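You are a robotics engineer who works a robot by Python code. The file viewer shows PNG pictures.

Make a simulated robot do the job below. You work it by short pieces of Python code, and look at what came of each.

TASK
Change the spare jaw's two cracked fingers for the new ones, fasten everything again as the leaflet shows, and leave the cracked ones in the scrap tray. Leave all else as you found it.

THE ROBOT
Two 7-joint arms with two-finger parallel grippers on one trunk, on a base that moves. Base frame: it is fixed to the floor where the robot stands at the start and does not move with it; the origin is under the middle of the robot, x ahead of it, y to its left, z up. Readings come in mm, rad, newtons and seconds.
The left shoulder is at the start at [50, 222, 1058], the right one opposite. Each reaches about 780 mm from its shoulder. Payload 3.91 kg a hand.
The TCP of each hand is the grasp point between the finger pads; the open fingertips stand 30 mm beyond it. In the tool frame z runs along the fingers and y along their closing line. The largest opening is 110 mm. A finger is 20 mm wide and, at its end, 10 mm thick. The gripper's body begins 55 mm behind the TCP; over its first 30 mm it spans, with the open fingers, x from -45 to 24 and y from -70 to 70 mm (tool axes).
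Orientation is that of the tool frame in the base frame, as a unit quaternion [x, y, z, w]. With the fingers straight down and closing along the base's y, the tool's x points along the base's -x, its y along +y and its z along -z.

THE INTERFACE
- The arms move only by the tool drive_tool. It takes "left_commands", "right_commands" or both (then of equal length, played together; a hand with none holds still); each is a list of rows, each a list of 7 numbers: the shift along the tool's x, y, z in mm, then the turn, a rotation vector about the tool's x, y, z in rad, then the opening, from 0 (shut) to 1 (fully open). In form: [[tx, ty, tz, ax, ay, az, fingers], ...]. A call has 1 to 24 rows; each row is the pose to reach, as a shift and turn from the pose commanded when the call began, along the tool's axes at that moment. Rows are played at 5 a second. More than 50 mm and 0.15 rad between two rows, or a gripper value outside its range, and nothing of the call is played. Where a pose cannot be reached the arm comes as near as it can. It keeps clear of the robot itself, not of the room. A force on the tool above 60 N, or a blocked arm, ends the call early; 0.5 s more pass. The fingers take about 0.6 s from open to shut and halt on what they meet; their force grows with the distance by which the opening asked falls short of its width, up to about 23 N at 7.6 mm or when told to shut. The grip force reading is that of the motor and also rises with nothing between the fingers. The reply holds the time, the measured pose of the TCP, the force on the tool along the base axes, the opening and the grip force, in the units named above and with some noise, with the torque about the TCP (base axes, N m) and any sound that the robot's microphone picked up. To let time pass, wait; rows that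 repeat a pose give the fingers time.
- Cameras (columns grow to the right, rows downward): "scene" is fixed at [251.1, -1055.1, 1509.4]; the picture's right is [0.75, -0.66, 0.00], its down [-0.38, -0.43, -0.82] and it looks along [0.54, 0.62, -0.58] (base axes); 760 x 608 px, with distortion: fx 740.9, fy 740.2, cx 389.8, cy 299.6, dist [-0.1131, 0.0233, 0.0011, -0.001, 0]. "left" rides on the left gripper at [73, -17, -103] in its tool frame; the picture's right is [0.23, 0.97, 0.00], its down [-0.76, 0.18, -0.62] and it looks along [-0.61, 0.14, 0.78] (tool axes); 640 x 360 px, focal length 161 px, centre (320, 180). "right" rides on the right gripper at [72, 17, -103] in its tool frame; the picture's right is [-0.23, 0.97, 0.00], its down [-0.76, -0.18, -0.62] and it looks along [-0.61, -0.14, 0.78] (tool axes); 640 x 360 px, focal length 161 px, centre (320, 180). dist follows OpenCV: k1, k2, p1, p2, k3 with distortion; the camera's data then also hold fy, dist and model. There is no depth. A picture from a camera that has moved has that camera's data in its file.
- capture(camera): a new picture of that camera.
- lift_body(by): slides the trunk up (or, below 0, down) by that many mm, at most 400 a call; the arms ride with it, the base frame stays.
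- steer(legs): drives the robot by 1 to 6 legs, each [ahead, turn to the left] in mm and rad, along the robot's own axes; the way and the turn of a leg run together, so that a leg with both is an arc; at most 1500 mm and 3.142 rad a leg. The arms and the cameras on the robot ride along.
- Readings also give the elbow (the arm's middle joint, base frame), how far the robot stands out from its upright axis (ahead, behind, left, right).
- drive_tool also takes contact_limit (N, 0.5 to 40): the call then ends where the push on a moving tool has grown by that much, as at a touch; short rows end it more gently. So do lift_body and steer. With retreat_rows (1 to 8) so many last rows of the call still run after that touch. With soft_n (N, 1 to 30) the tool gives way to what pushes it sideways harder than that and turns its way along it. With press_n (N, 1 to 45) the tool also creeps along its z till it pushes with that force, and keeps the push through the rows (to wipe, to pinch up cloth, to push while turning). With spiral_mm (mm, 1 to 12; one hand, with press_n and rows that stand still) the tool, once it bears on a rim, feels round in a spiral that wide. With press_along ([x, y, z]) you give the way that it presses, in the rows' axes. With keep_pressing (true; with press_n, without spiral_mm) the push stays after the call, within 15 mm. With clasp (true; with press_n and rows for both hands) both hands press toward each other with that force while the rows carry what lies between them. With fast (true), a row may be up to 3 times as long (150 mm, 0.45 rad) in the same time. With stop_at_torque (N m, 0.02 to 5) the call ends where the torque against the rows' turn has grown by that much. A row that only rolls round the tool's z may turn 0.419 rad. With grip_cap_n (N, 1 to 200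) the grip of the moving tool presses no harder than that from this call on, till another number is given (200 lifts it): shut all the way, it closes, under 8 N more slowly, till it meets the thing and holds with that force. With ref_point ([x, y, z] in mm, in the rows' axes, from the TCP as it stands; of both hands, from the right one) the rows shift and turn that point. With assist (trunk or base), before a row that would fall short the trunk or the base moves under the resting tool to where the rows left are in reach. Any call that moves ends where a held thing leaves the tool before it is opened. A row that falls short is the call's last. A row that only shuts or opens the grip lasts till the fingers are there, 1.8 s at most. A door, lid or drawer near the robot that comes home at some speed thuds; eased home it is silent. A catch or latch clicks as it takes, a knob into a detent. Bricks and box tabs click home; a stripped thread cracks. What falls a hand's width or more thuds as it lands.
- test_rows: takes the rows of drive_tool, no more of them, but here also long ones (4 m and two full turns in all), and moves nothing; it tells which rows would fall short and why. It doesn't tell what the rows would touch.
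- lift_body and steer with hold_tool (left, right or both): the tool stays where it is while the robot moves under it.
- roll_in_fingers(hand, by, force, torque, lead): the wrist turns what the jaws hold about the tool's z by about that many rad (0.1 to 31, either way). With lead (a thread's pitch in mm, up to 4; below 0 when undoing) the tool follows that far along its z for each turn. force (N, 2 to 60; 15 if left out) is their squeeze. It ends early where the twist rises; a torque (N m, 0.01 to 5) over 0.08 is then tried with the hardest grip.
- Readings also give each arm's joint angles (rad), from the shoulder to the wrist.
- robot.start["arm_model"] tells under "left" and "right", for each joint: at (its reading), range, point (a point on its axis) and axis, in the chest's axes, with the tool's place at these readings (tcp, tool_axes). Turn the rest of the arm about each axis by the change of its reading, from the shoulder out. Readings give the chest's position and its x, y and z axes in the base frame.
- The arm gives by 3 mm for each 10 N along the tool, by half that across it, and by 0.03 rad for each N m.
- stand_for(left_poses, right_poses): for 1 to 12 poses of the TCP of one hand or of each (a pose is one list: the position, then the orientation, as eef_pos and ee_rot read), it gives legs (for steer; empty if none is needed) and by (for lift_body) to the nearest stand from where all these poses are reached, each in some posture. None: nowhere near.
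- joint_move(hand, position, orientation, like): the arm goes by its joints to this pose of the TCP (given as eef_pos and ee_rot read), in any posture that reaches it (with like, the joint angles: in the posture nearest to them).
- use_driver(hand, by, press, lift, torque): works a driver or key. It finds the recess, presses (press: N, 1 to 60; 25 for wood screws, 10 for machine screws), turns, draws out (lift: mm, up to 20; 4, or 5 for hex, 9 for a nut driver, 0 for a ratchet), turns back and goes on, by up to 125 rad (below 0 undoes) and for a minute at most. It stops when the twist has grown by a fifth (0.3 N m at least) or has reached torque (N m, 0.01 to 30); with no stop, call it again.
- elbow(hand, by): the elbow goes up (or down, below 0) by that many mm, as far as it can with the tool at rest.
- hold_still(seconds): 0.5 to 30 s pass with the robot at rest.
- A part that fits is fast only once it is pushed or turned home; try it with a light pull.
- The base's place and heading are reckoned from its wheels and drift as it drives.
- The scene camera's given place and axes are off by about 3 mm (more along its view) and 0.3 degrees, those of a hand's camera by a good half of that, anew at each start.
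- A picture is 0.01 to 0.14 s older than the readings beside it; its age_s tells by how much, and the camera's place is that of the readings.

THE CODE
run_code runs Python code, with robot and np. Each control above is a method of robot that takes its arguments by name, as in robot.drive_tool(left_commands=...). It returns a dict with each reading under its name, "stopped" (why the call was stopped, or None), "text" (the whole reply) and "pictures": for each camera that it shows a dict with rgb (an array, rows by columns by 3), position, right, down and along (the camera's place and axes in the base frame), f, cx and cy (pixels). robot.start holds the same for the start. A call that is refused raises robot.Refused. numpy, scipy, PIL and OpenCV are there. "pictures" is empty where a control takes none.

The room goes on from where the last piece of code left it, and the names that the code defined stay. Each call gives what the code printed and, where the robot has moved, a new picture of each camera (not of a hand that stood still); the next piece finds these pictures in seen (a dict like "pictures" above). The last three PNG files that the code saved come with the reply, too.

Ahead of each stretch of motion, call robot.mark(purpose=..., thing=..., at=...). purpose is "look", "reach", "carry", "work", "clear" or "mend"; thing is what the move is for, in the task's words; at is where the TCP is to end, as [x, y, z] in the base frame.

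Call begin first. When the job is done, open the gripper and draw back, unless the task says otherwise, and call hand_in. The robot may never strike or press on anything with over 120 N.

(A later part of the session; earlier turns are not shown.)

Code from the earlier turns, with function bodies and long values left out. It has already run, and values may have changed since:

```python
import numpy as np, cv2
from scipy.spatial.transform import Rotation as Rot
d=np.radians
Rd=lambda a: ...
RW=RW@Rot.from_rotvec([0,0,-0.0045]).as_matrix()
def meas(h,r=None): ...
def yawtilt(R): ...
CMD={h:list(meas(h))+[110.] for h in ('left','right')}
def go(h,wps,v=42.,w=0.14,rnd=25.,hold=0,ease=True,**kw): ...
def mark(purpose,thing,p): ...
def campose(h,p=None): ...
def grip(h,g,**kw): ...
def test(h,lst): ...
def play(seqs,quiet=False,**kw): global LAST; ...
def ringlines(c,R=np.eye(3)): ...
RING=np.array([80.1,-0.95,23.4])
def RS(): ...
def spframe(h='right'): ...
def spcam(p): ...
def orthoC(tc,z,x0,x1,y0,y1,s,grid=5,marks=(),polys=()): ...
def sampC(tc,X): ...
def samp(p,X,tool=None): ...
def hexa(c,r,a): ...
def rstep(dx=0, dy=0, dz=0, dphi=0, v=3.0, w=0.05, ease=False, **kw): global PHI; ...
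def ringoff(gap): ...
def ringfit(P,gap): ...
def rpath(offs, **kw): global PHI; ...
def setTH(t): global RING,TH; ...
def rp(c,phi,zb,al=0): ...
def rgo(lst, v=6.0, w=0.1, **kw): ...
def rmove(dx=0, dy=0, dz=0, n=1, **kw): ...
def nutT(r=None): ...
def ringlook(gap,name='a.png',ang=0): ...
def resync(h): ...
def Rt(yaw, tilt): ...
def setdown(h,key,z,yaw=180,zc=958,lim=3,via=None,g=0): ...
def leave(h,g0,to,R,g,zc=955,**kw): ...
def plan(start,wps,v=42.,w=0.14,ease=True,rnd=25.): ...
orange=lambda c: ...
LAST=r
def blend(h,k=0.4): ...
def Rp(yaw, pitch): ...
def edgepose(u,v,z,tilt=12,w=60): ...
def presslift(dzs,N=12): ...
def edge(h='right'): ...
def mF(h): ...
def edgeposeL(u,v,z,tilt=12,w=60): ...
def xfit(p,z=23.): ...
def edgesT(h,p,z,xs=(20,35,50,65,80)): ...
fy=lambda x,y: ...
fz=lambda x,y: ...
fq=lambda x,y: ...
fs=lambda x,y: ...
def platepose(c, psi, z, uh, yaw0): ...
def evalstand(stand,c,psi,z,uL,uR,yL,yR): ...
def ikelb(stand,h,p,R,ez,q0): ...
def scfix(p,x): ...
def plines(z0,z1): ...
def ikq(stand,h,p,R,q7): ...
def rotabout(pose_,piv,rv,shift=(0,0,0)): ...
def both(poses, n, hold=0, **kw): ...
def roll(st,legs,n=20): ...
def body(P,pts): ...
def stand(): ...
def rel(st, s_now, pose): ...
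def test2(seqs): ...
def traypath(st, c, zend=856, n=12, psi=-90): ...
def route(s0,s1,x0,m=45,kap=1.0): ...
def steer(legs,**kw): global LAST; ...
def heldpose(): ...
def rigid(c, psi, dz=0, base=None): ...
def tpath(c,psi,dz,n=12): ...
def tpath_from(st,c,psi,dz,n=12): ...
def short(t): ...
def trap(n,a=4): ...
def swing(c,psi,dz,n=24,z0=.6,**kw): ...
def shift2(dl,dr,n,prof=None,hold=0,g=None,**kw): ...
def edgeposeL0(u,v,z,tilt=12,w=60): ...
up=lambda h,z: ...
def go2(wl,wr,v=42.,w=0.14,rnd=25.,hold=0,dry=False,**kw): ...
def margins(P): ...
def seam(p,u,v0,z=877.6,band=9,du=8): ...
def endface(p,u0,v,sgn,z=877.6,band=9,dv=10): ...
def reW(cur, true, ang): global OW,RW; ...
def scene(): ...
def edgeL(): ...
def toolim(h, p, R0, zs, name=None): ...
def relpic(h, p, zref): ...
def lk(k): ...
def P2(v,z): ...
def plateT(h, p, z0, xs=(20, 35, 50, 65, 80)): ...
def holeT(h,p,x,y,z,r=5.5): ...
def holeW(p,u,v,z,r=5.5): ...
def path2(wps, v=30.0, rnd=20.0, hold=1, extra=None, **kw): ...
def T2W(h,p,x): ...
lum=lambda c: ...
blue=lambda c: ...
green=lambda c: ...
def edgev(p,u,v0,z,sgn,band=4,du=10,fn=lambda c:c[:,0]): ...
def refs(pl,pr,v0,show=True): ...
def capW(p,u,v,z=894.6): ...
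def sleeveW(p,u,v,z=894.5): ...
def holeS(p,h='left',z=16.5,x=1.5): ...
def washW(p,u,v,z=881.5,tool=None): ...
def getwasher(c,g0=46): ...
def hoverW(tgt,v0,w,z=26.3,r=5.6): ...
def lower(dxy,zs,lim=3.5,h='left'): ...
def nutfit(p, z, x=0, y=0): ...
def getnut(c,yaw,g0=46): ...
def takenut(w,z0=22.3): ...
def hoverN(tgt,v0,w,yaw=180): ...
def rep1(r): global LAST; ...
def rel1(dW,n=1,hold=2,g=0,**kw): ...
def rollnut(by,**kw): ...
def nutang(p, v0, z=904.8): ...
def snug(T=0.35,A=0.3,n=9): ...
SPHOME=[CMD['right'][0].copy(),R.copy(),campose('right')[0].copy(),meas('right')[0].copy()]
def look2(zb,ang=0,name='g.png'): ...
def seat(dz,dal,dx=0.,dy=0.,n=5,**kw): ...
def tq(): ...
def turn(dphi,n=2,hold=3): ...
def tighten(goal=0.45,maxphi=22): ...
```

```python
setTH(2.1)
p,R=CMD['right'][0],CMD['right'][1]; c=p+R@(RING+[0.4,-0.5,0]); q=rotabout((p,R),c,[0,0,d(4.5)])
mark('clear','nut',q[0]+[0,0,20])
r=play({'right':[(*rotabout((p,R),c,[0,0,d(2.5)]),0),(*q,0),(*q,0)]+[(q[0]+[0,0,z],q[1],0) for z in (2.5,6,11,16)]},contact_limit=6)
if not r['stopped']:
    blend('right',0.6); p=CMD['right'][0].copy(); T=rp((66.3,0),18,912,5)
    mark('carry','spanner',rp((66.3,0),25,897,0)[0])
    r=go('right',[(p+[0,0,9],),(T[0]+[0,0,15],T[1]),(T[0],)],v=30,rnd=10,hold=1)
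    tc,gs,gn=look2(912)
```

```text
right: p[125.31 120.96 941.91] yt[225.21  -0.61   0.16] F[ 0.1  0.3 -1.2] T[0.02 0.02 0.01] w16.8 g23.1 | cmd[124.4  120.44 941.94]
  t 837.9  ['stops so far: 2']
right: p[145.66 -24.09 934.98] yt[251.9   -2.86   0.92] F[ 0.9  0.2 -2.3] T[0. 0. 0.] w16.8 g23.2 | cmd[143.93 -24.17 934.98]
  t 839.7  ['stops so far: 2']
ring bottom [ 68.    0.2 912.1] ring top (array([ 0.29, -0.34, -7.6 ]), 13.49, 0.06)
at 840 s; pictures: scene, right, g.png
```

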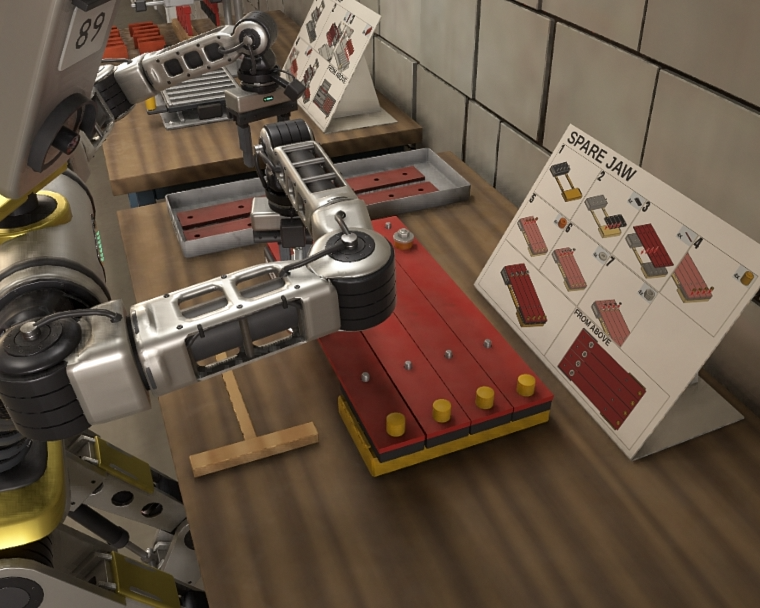

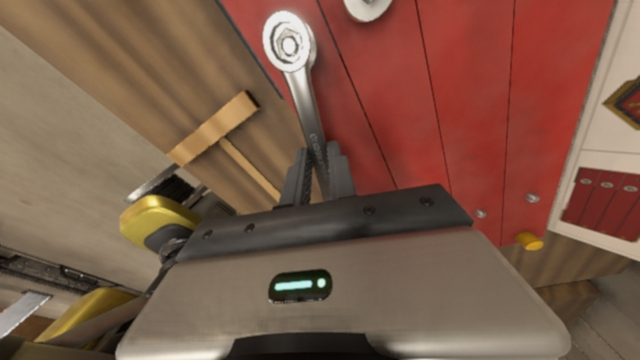

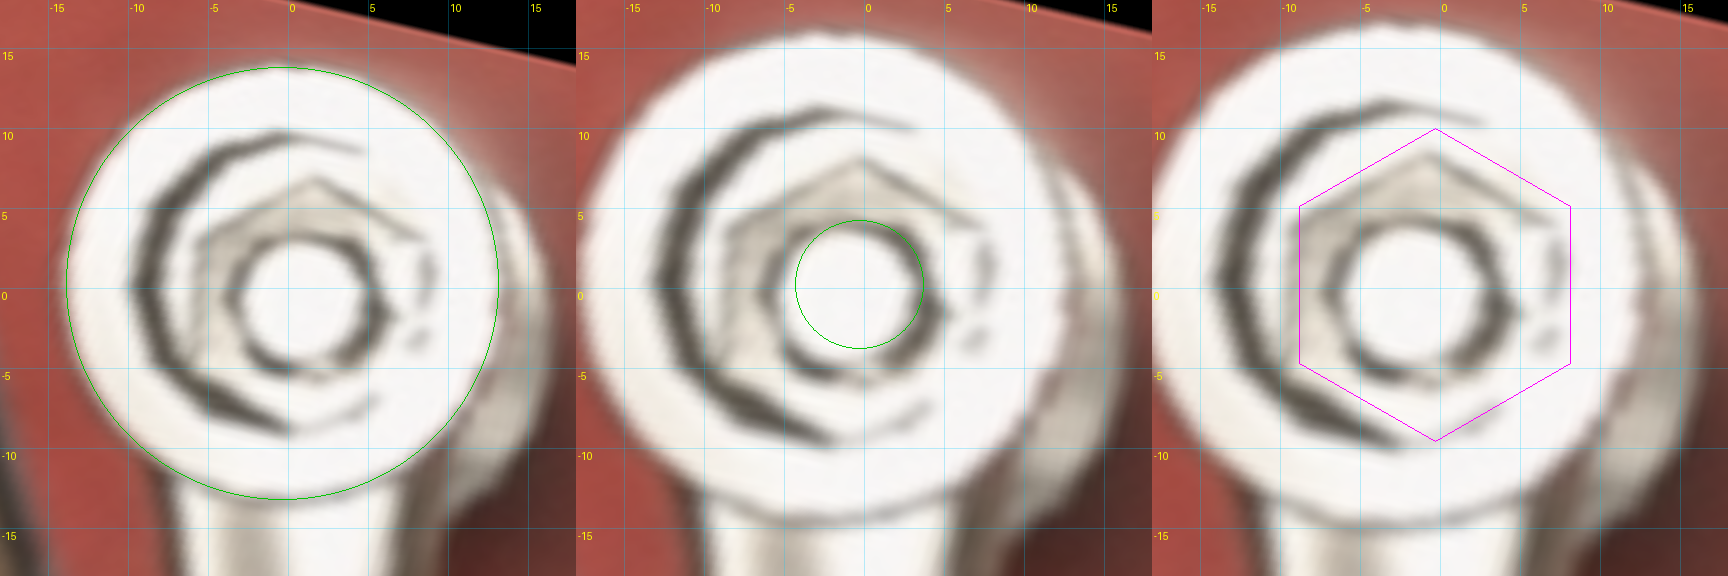

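```python
mark('work','nut',rp((66.3,0),28,897,0)[0])
p,R=CMD['right'][0],CMD['right'][1]; Rl=Rd(251.9); c=p+R@RING
r=play({'right':[(*rotabout((p,R),c,[0,0,-d(1.5)*min(1,k*2.5)],Rl@np.array([-0.6*min(1,k*2.5),-0.75*min(1,k*2.5),9.8*k])),0) for k in (0.2,0.45,0.7,0.87,1,1)]},contact_limit=2.5)
tc,gs,gn=look2(903)
```

```text
right: p[144.44 -26.46 925.5 ] yt[250.64  -3.03   0.95] F[ 1.6 -0.9  0.2] T[0.02 0.11 0.01] w16.8 g22.6 | cmd[143.6  -27.09 925.18]
  t 841.2  ['stops so far: 2']
ring bottom [ 67.3  -0.5 902.9] ring top (array([ 0.18, -0.43, -7.6 ]), 13.78, 0.05)
at 841 s; pictures: scene, right, g.png
```

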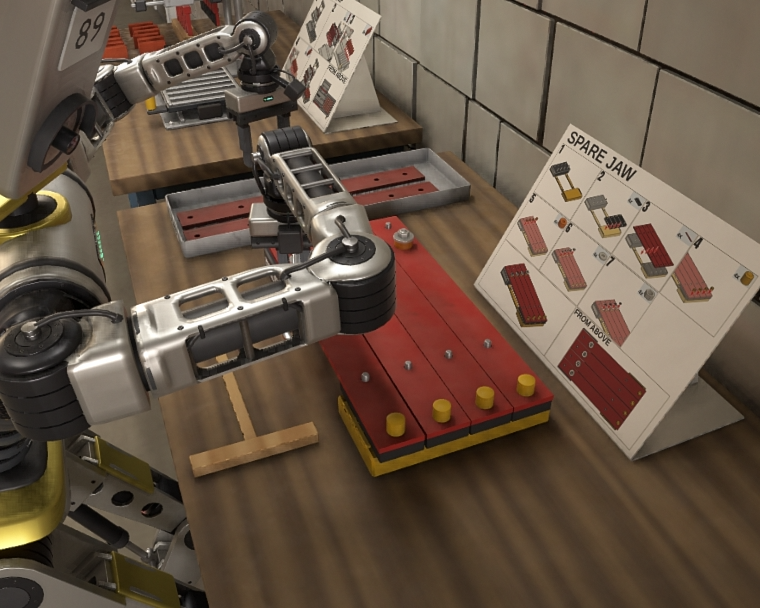

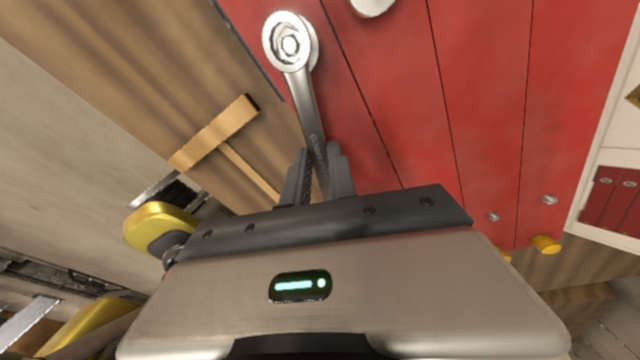

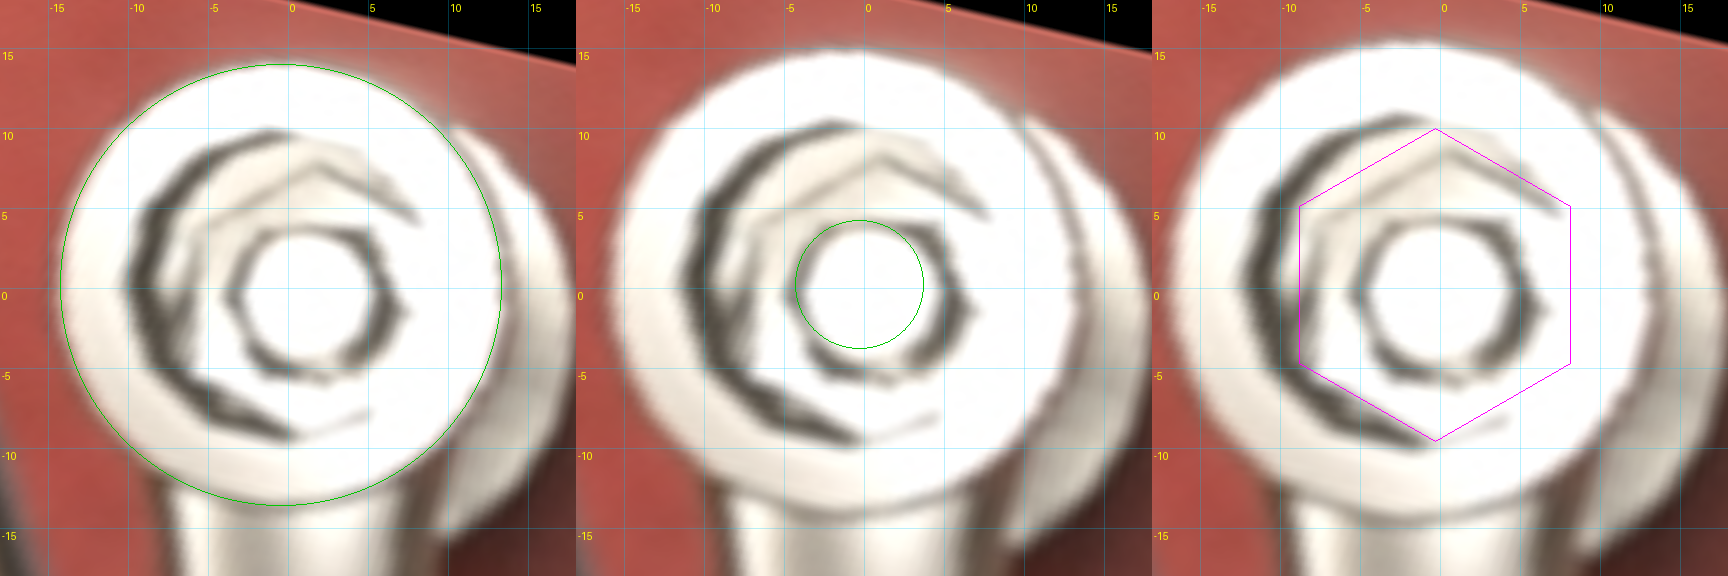

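```python
p,R=CMD['right'][0],CMD['right'][1]; Rl=Rd(250.6)
r=play({'right':[(p+Rl@np.array([-1.5*k,0.8*k,0.4*k]),R,0) for k in (0.5,1,1,1)]})
print(mF('right'))
tc,gs,gn=look2(903)
```

```text
right: p[145.86 -26.99 923.71] yt[250.57  -2.89   0.83] F[-0.2  0.2 -1.1] T[-0.02  0.07  0.  ] w16.8 g23.1 | cmd[145.28 -26.84 924.78]
  t 842.1  ['stops so far: 2']
[ 0.1  0.2 -1.3]
ring bottom [ 68.8  -1.  900.9] ring top (array([ 0.18, -0.47, -7.6 ]), 13.79, 0.08)
at 842 s; pictures: scene, g.png
```

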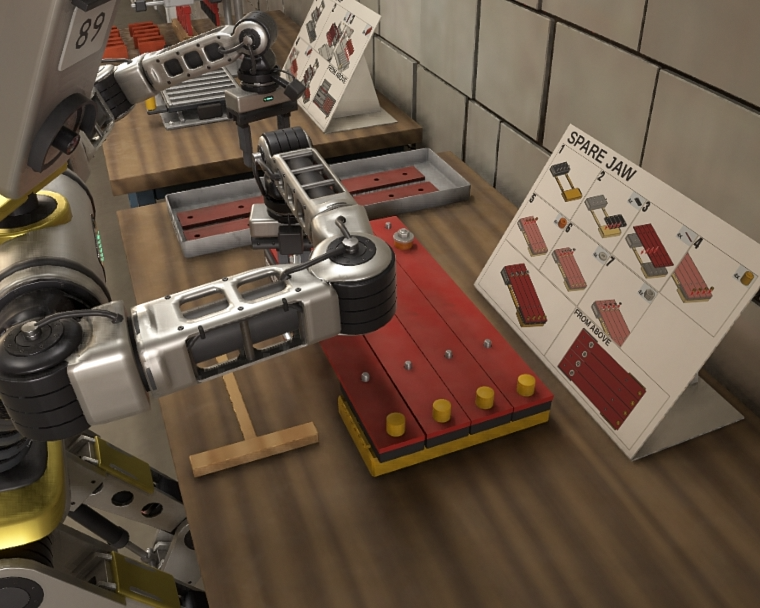

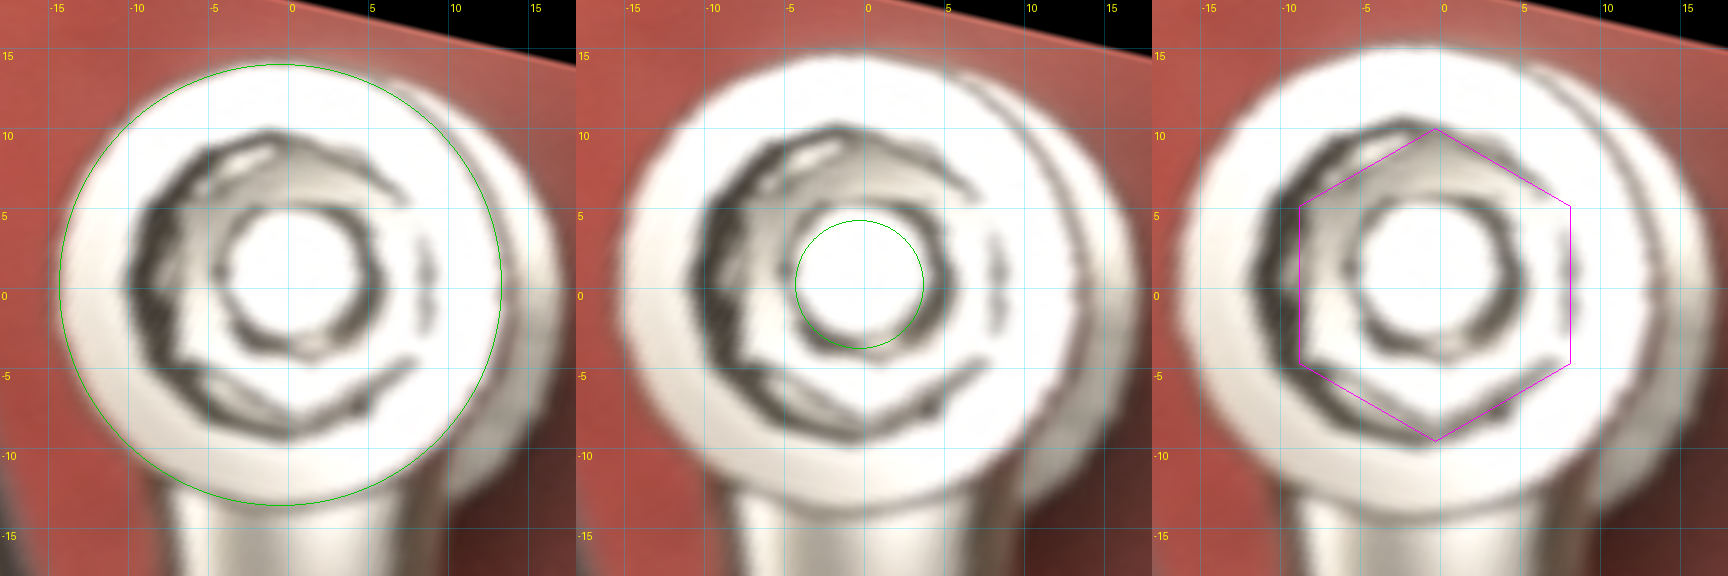

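```python
setTH(4.0); blend('right',0.5)
r=seat(5.6,-6.3,dx=0.8,contact_limit=4)
tc,gs,gn=look2(897); print(mF('right'),RW.T@np.array(LAST['right_ft_torque']))
```

```text
right: p[143.1  -25.24 927.52] yt[250.57   2.8   -1.2 ] F[-0.2 -0.1 -1.4] T[0.02 0.04 0.  ] w16.8 g23.1 | cmd[142.25 -25.74 927.43]
  t 843.8  ['stops so far: 2']
ring bottom [ 68.6  -0.1 898.9] ring top (array([ 0.23, -0.1 , -7.6 ]), 13.49, 0.07)
[-0.2 -0.1 -1.4] [0.02 0.04 0.  ]
at 844 s; pictures: scene, right, g.png
```

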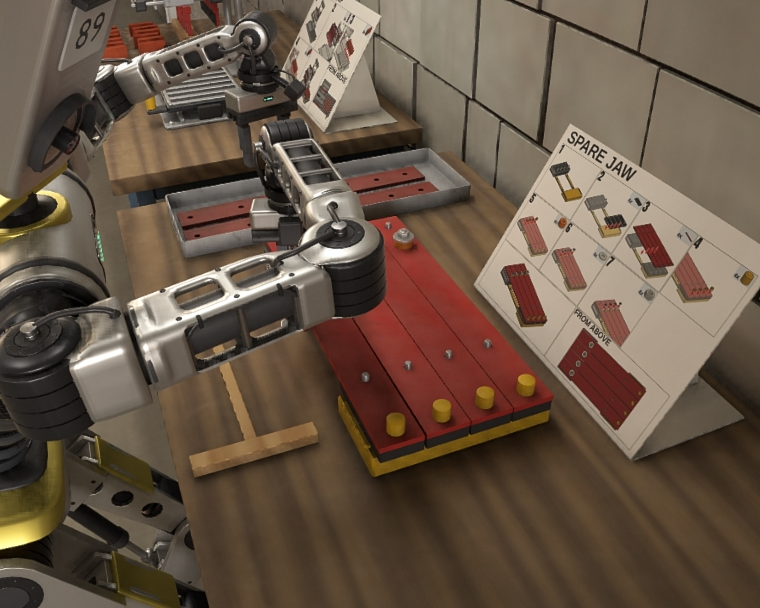

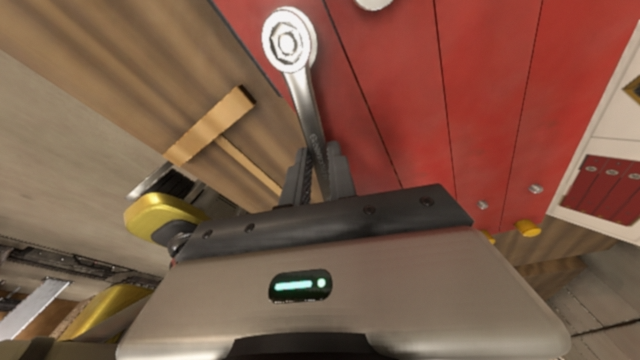

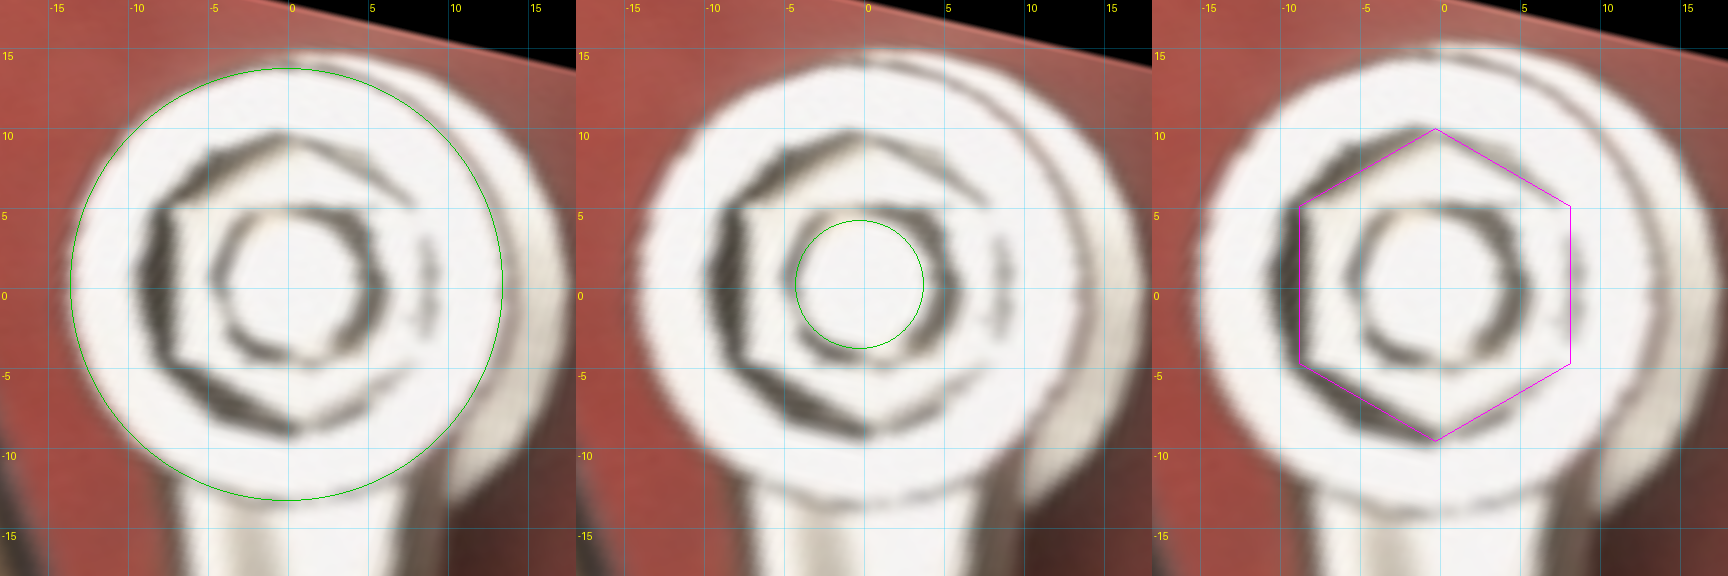

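```python
c=CMD['right'][0]+CMD['right'][1]@RING
pe,_=rotabout((CMD['right'][0],CMD['right'][1]),c,[0,0,-d(14)])
mark('work','nut of the near finger',pe)
print(tighten(goal=0.45))
look2(897)
```

```text
phi cmd 23.5 hand 23.5 pos [141.2 -31.2 928.5] F [ 0.9 -0.1  0.2] Tz 0.09 torque 0.11 [] 
phi cmd 27.5 hand 27.2 pos [137.1 -36.  927.1] F [-0.4  1.9 -0. ] Tz 0.24 torque 0.36 [] 
phi cmd 29.5 hand 29.3 pos [136.4 -38.1 927.8] F [0.2 3.  0.3] Tz 0.23 torque 0.44 [] 
10
ring bottom [ 67.4  -0.7 898.8] ring top (array([ 0.14, -0.74, -7.6 ]), 13.54, 0.07)
at 847 s; pictures: scene, right, g.png
```

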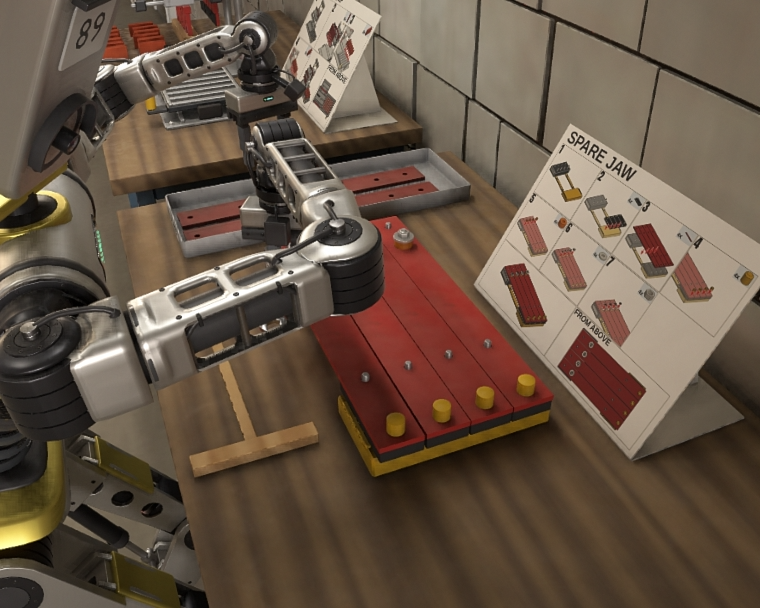

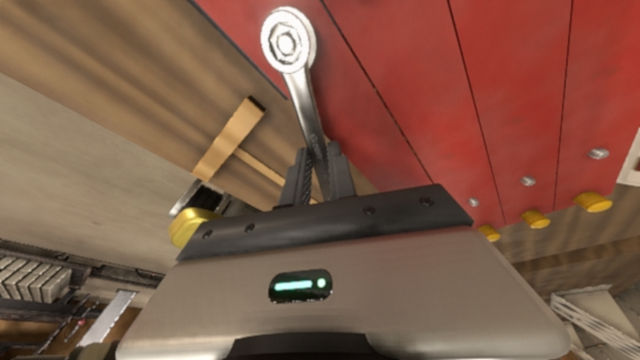

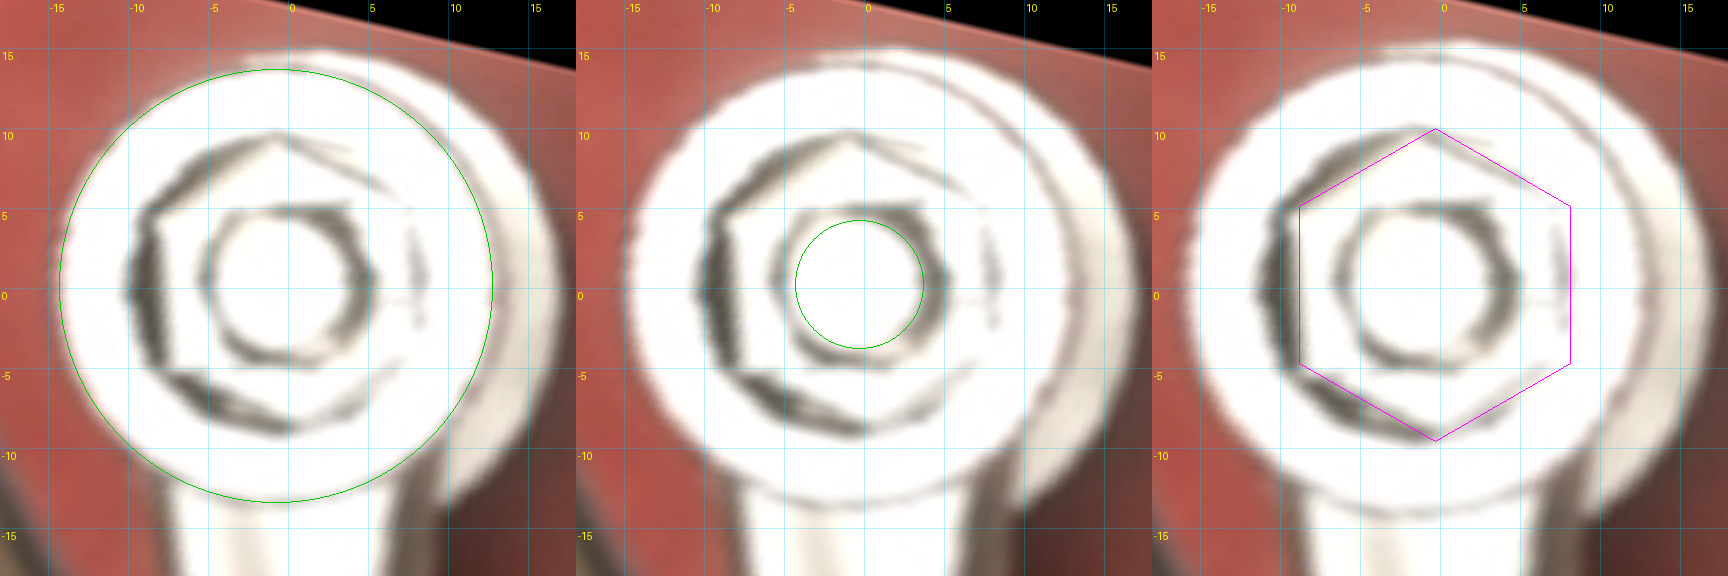

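```python
t=turn(1.5)
p,R=CMD['right'][0],CMD['right'][1]; c=p+R@(RING+[0.4,-0.5,0])
p1,R1=rotabout((p,R),c,[0,0,d(2.5)]); p2,R2=rotabout((p,R),c,[0,0,d(5.0)])
mark('clear','spanner',p2+[0,0,16])
r=play({'right':[(p1,R1,0),(p2,R2,0),(p2,R2,0)]},quiet=True); print('F',mF('right'),'tq',tq())
r=play({'right':[(p2+[0,0,z],R2,0) for z in (3,7,11,16)]},contact_limit=6)
print(mF('right'))
look2(897)
```

```text
phi cmd 31.0 hand 30.7 pos [136.1 -40.  928.5] F [0.2 3.5 0.4] Tz 0.24 torque 0.49 [] 
F [ 1.7  0.2 -0.7] tq 0.03
right: p[138.68 -34.7  945.48] yt[243.76   2.75  -1.53] F[-0.1 -0.8 -0.4] T[0.   0.   0.01] w16.8 g22.8 | cmd[138.95 -34.05 943.43]
  t 850.0  ['stops so far: 2']
[-0.1 -0.8 -0.4]
ring bottom [ 67.7  -0.9 916.7] ring top (array([ 0.13, -0.12, -7.6 ]), 13.54, 0.06)
at 850 s; pictures: scene, right, g.png
```

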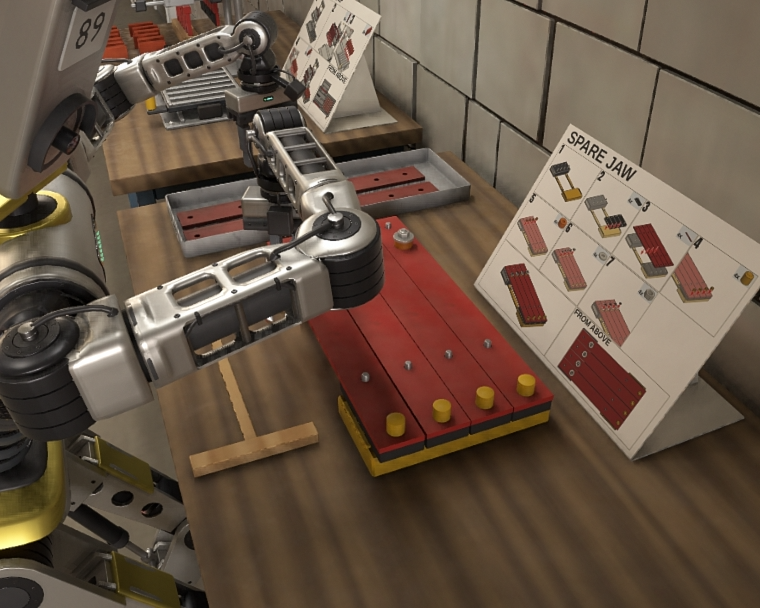

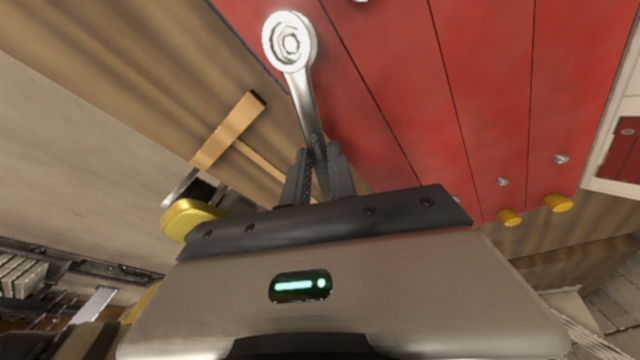

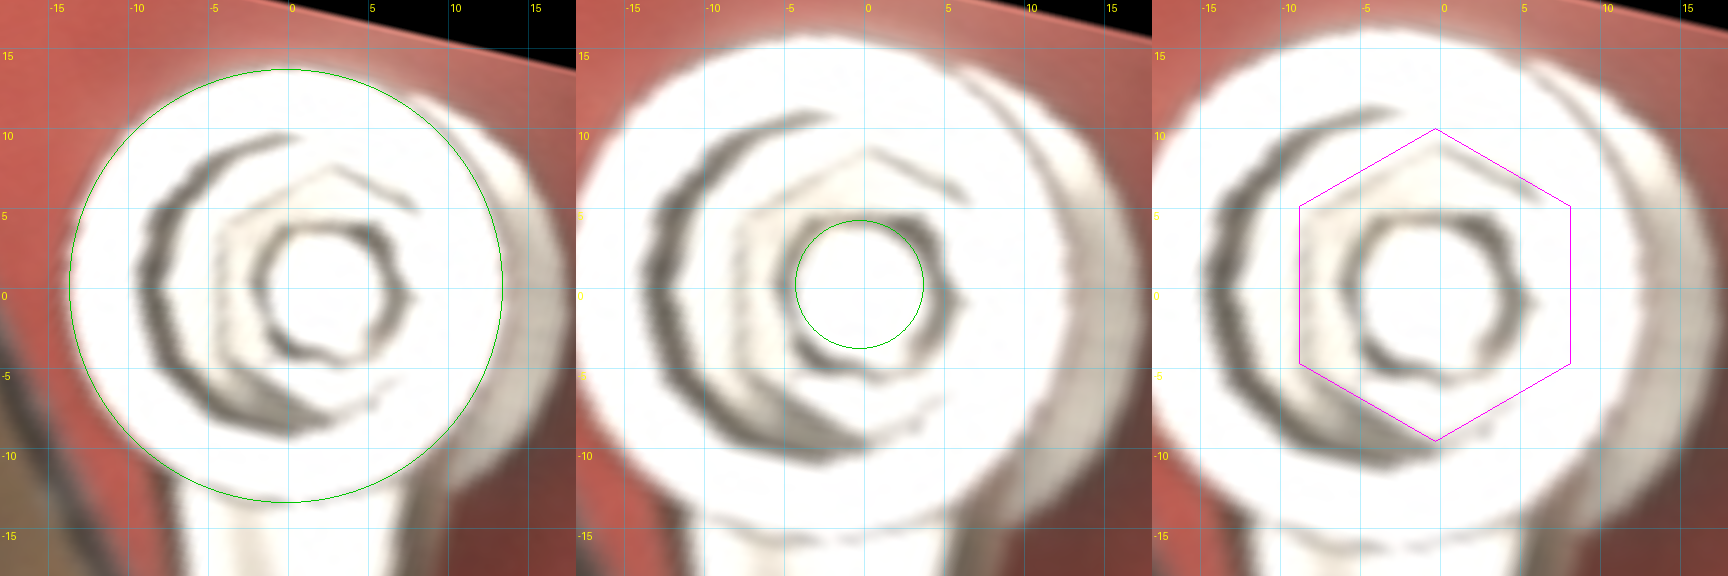

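```python
pH,RH=rp((667.6,159.3),97.7,830,0)
print(pH, yawtilt(RH), SPHOME[0])
pM,RM=rp((667.6,159.3),97.7,932,0)
p0=CMD['right'][0]
wps=[(np.array([175,-30,960.]),blend(CMD['right'][1],RM,0.08) if False else CMD['right'][1],0),(pM+[-40,-8,0],RM,0),(pH+[0,0,40],RH,0),(pH,RH,0)]
s=plan(CMD['right'],wps,42.,0.14,True,25.)
for x in s: print(x[0].round(0), (x[0]+x[1]@RING).round(0), np.round(yawtilt(x[1]),1))
```

```text
[658.12  81.71 859.93] [172.3   -0.54  -3.96] [655.44  79.85 849.4 ]
[159. -32. 953.] [ 88.   2. 924.] [244.    3.1  -1.5]
[197. -25. 960.] [129.  13. 931.] [240.4   3.   -1.7]
[237. -15. 960.] [173.  30. 931.] [234.    2.8  -2.1]
[277.  -6. 960.] [218.  46. 931.] [227.6   2.6  -2.4]
[316.   3. 961.] [264.  61. 931.] [221.2   2.3  -2.8]
[356.  12. 961.] [310.  76. 931.] [214.8   2.   -3. ]
[395.  22. 961.] [357.  90. 931.] [208.4   1.7  -3.3]
[435.  31. 961.] [404. 103. 932.] [202.    1.3  -3.5]
[474.  40. 961.] [452. 115. 932.] [195.6   0.9  -3.7]
[514.  49. 961.] [500. 126. 932.] [189.2   0.5  -3.8]
[553.  59. 962.] [549. 137. 932.] [182.8   0.1  -3.9]
[593.  68. 962.] [597. 146. 932.] [176.4  -0.3  -4. ]
[626.  75. 949.] [635. 153. 919.] [172.3  -0.5  -4. ]
[648.  80. 916.] [657. 157. 886.] [172.3  -0.5  -4. ]
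[658.  82. 878.] [668. 159. 848.] [172.3  -0.5  -4. ]
[658.  82. 860.] [668. 159. 830.] [172.3  -0.5  -4. ]
at 850 s; pictures: none, as the robot has not moved
```

```python
print(test('right',[(x[0],x[1]) for x in s]))
pE,_=rp((667.6,159.3),97.7,820.5,0)
mark('carry','spanner',pE)
r=play({'right':s})
print(mF('right'), campose('right')[0], meas('right')[0])
```

```text
every row is in reach
right: p[659.49  81.46 858.58] yt[172.32  -0.69  -4.1 ] F[-0.4 -0.7 -1.3] T[ 0.02 -0.02  0.03] w16.8 g22.6 | cmd[658.12  81.71 859.93]
  t 853.6  ['stops so far: 2']
[-0.4 -0.7 -1.3] [659.24  82.15 858.26] [659.75  80.76 858.9 ]
at 854 s; pictures: scene, right
```

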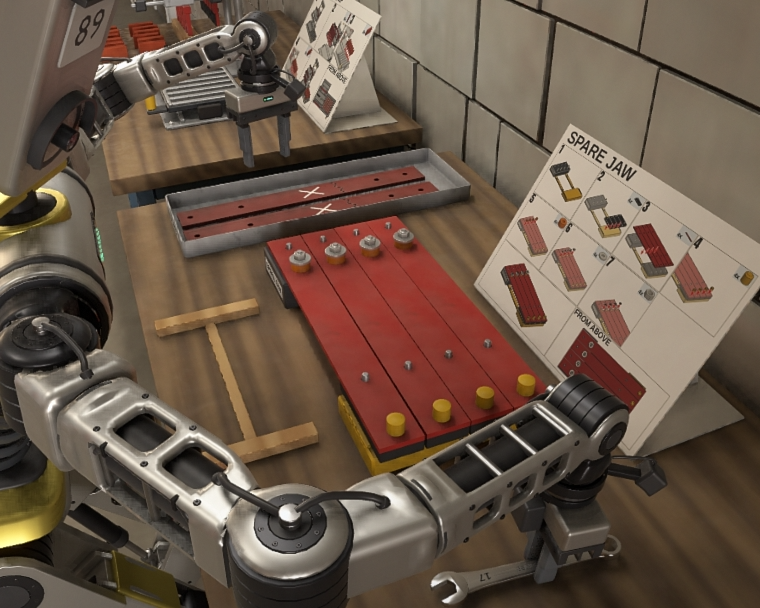

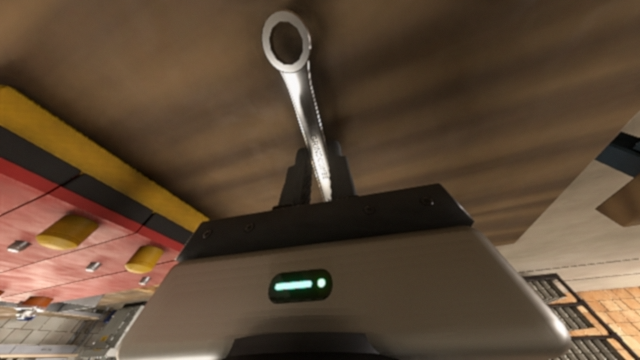

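```python
p,R=CMD['right'][0].copy(),CMD['right'][1]
r=play({'right':[(p+[-0.4,0,-z],R,0) for z in (3,5.5,7,8.2,9.2,10)]},contact_limit=2.5)
print(r['stopped'], mF('right'), campose('right')[0], meas('right')[0])
```

```text
right: p[657.49  82.26 850.48] yt[172.45  -0.64  -4.05] F[-0.7 -1.6 -0.2] T[ 0.05 -0.05 -0.01] w16.8 g22.5 | cmd[657.72  81.71 850.49]
  t 855.4 STOP: stopped in row 6 (right hand): the force on the tool changed by as much as was asked; the commanded pose now lies on the row's line, as far along as t ['stops so far: 2']
stopped in row 6 (right hand): the force on the tool changed by as much as was asked; the commanded pose now lies on the row's line, as far along as the tool got [-0.7 -1.6 -0.2] [657.53  82.33 850.46] [657.45  82.18 850.5 ]
at 855 s; pictures: scene, right
```

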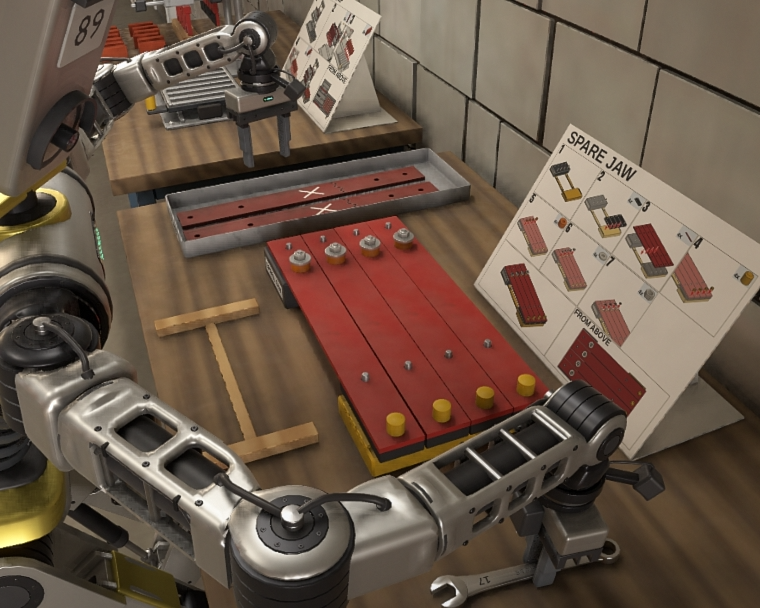

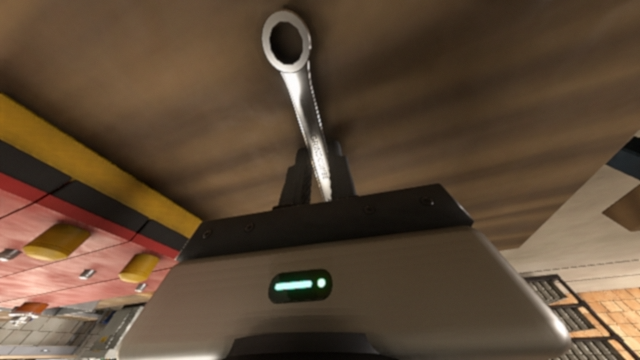

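```python
p,R=CMD['right'][0].copy(),CMD['right'][1]
pe=np.array([630,-10,1010.])
print(test('right',[(p+[0,0,60],R),(pe,Rd(180))]))
mark('clear','spanner',pe)
r=grip('right',38,quiet=True)
r=go('right',[(p+[0,0,55],R,38),(pe,Rd(180),110)])
print(mF('right'))
```

```text
every row is in reach
right: p[ 631.8    -9.69 1009.84] yt[179.74  -0.16   0.05] F[-0.2 -0.1 -0.4] T[0.06 0.02 0.  ] w109.8 g0.1 | cmd[ 630.  -10. 1010.]
  t 857.7  ['stops so far: 2']
[-0.2 -0.1 -0.4]
at 858 s; pictures: scene, right
```

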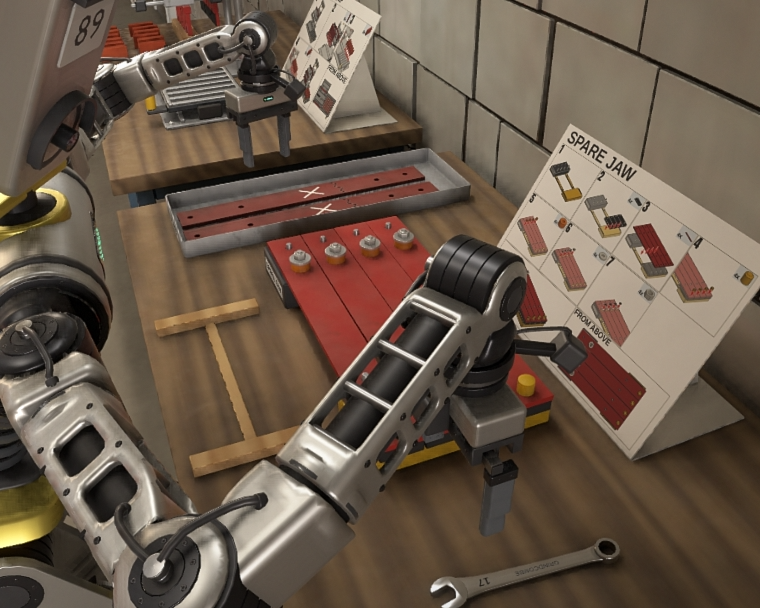

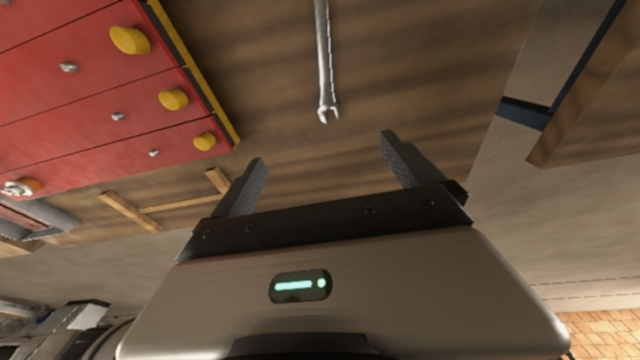

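```python
from PIL import Image
s0=robot.start['pictures']['scene']['rgb']
ims=[robot.capture(camera='scene')['pictures']['scene']['rgb'].astype(float) for _ in range(4)]
s1=np.mean(ims,0).astype(np.uint8)
Image.fromarray(np.hstack([s0,s1])).save('cmp.png')
def crop(a,b,k): return np.array(Image.fromarray(a[b[1]:b[3],b[0]:b[2]]).resize(((b[2]-b[0])*k,(b[3]-b[1])*k),Image.LANCZOS))
Image.fromarray(np.vstack([crop(s0,(250,200,440,300),6),crop(s1,(250,200,440,300),6)])).save('cmp2.png')
L=robot.capture(camera='left')['pictures']['left']['rgb']
Image.fromarray(L).resize((1280,720),Image.LANCZOS).save('cmp3.png')
```

```text
at 858 s; pictures: cmp.png, cmp2.png, cmp3.png
```

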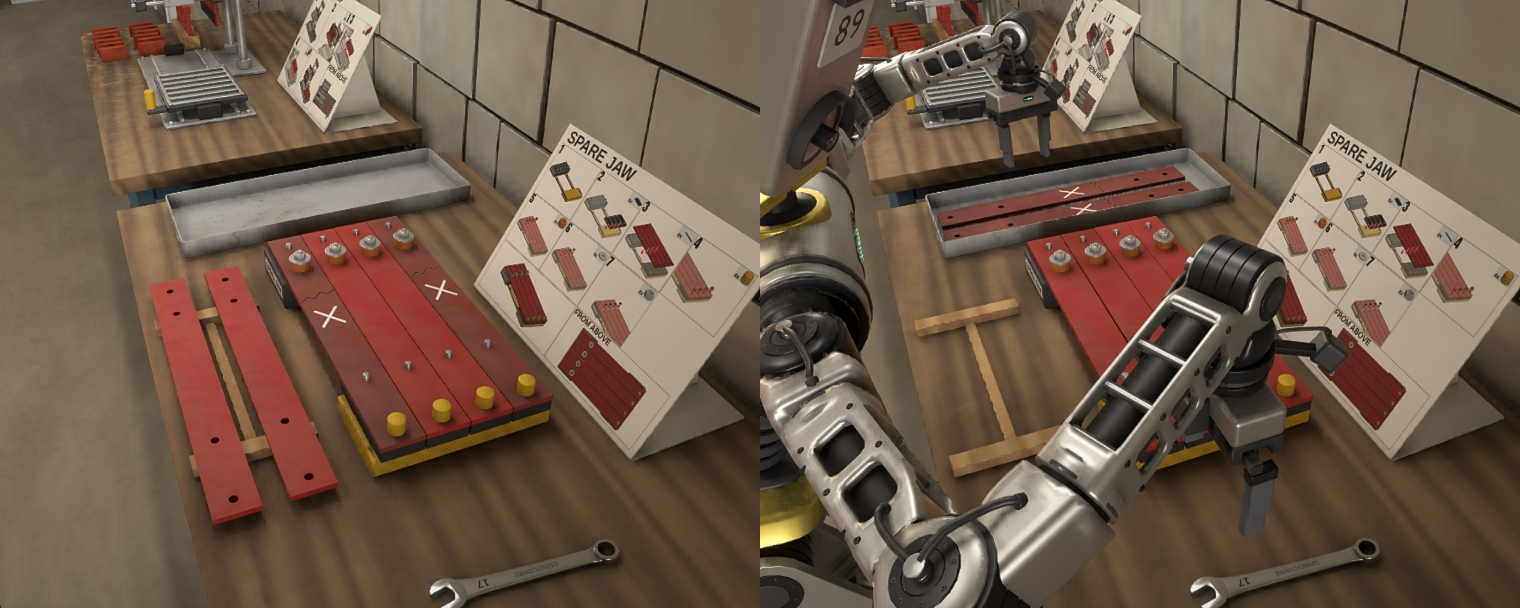

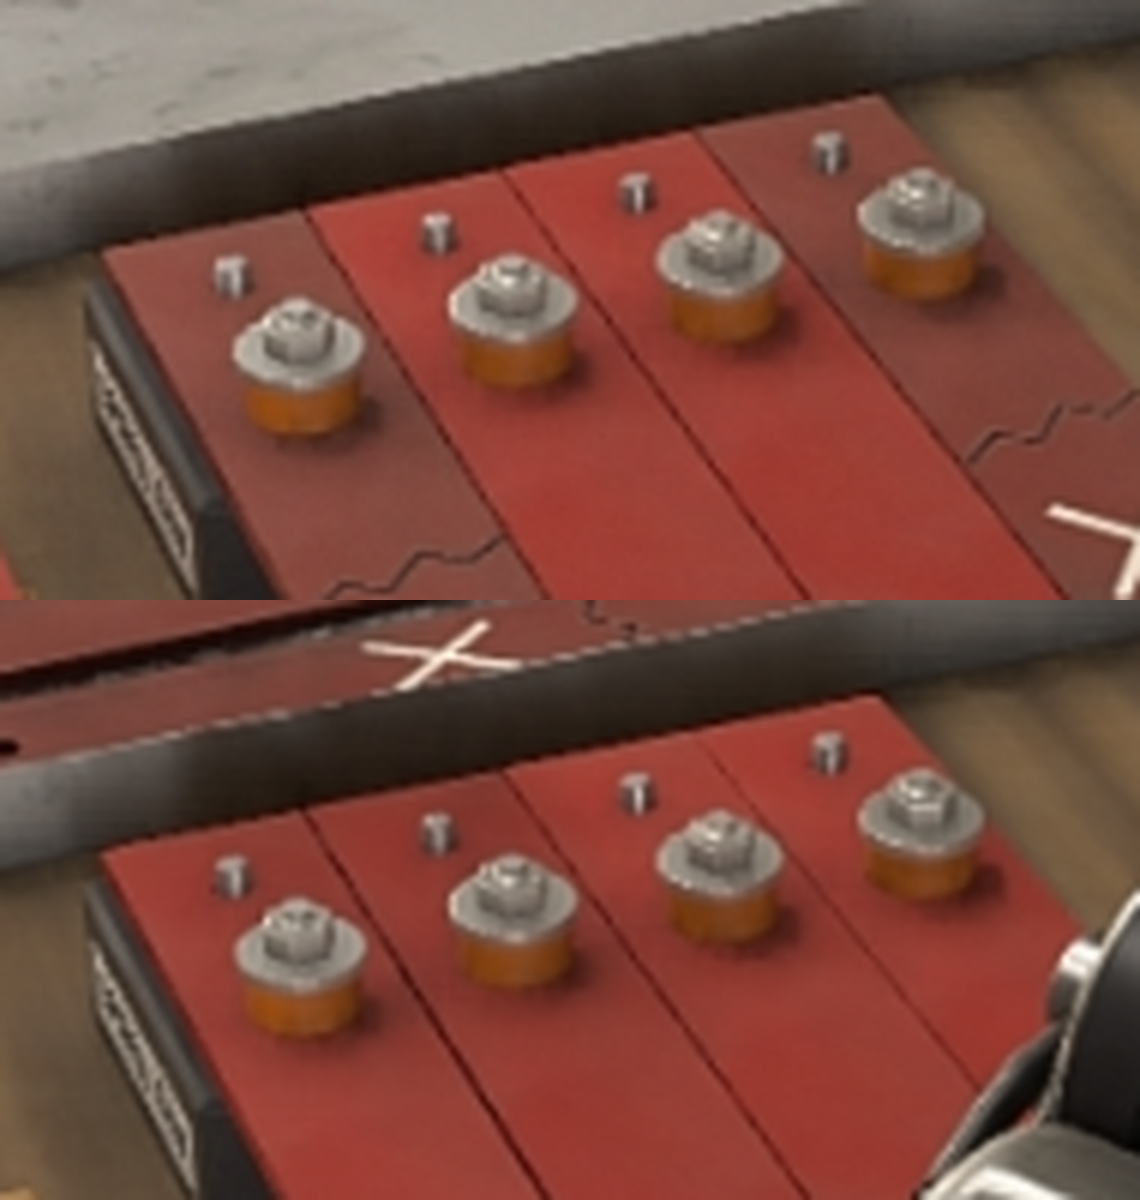

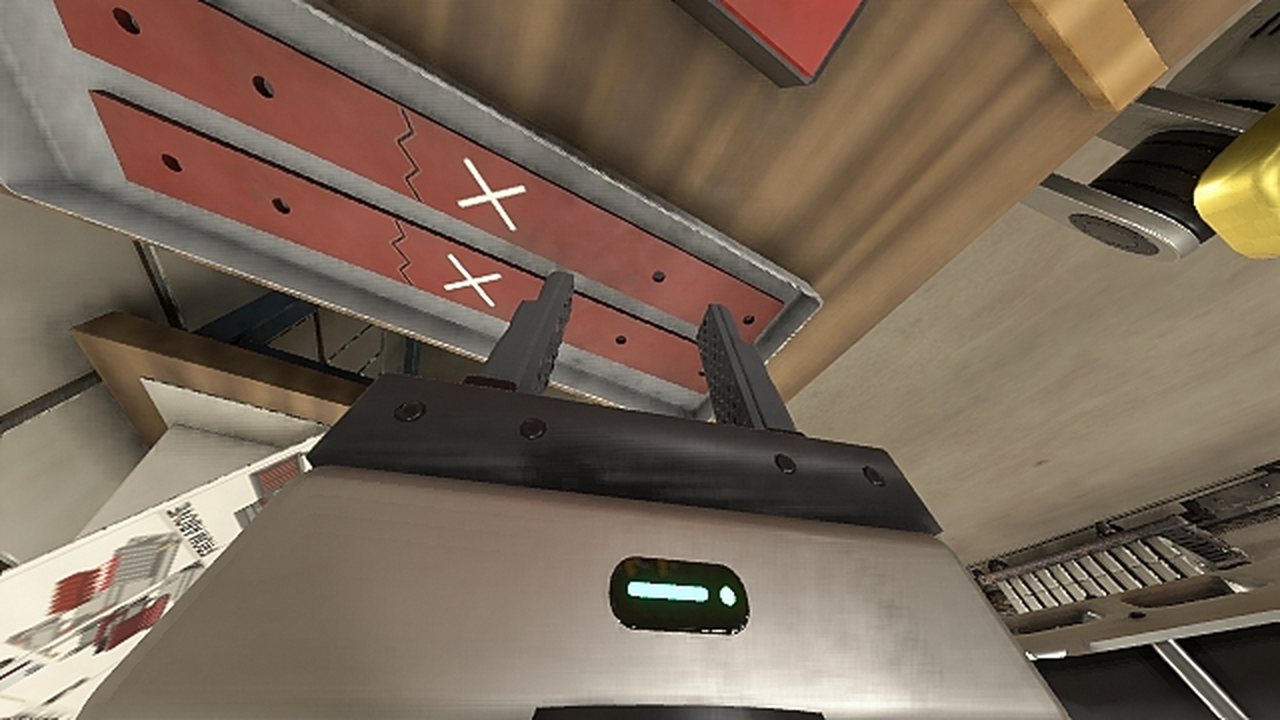

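Request:
hand_in()

```text
Handed in.
```

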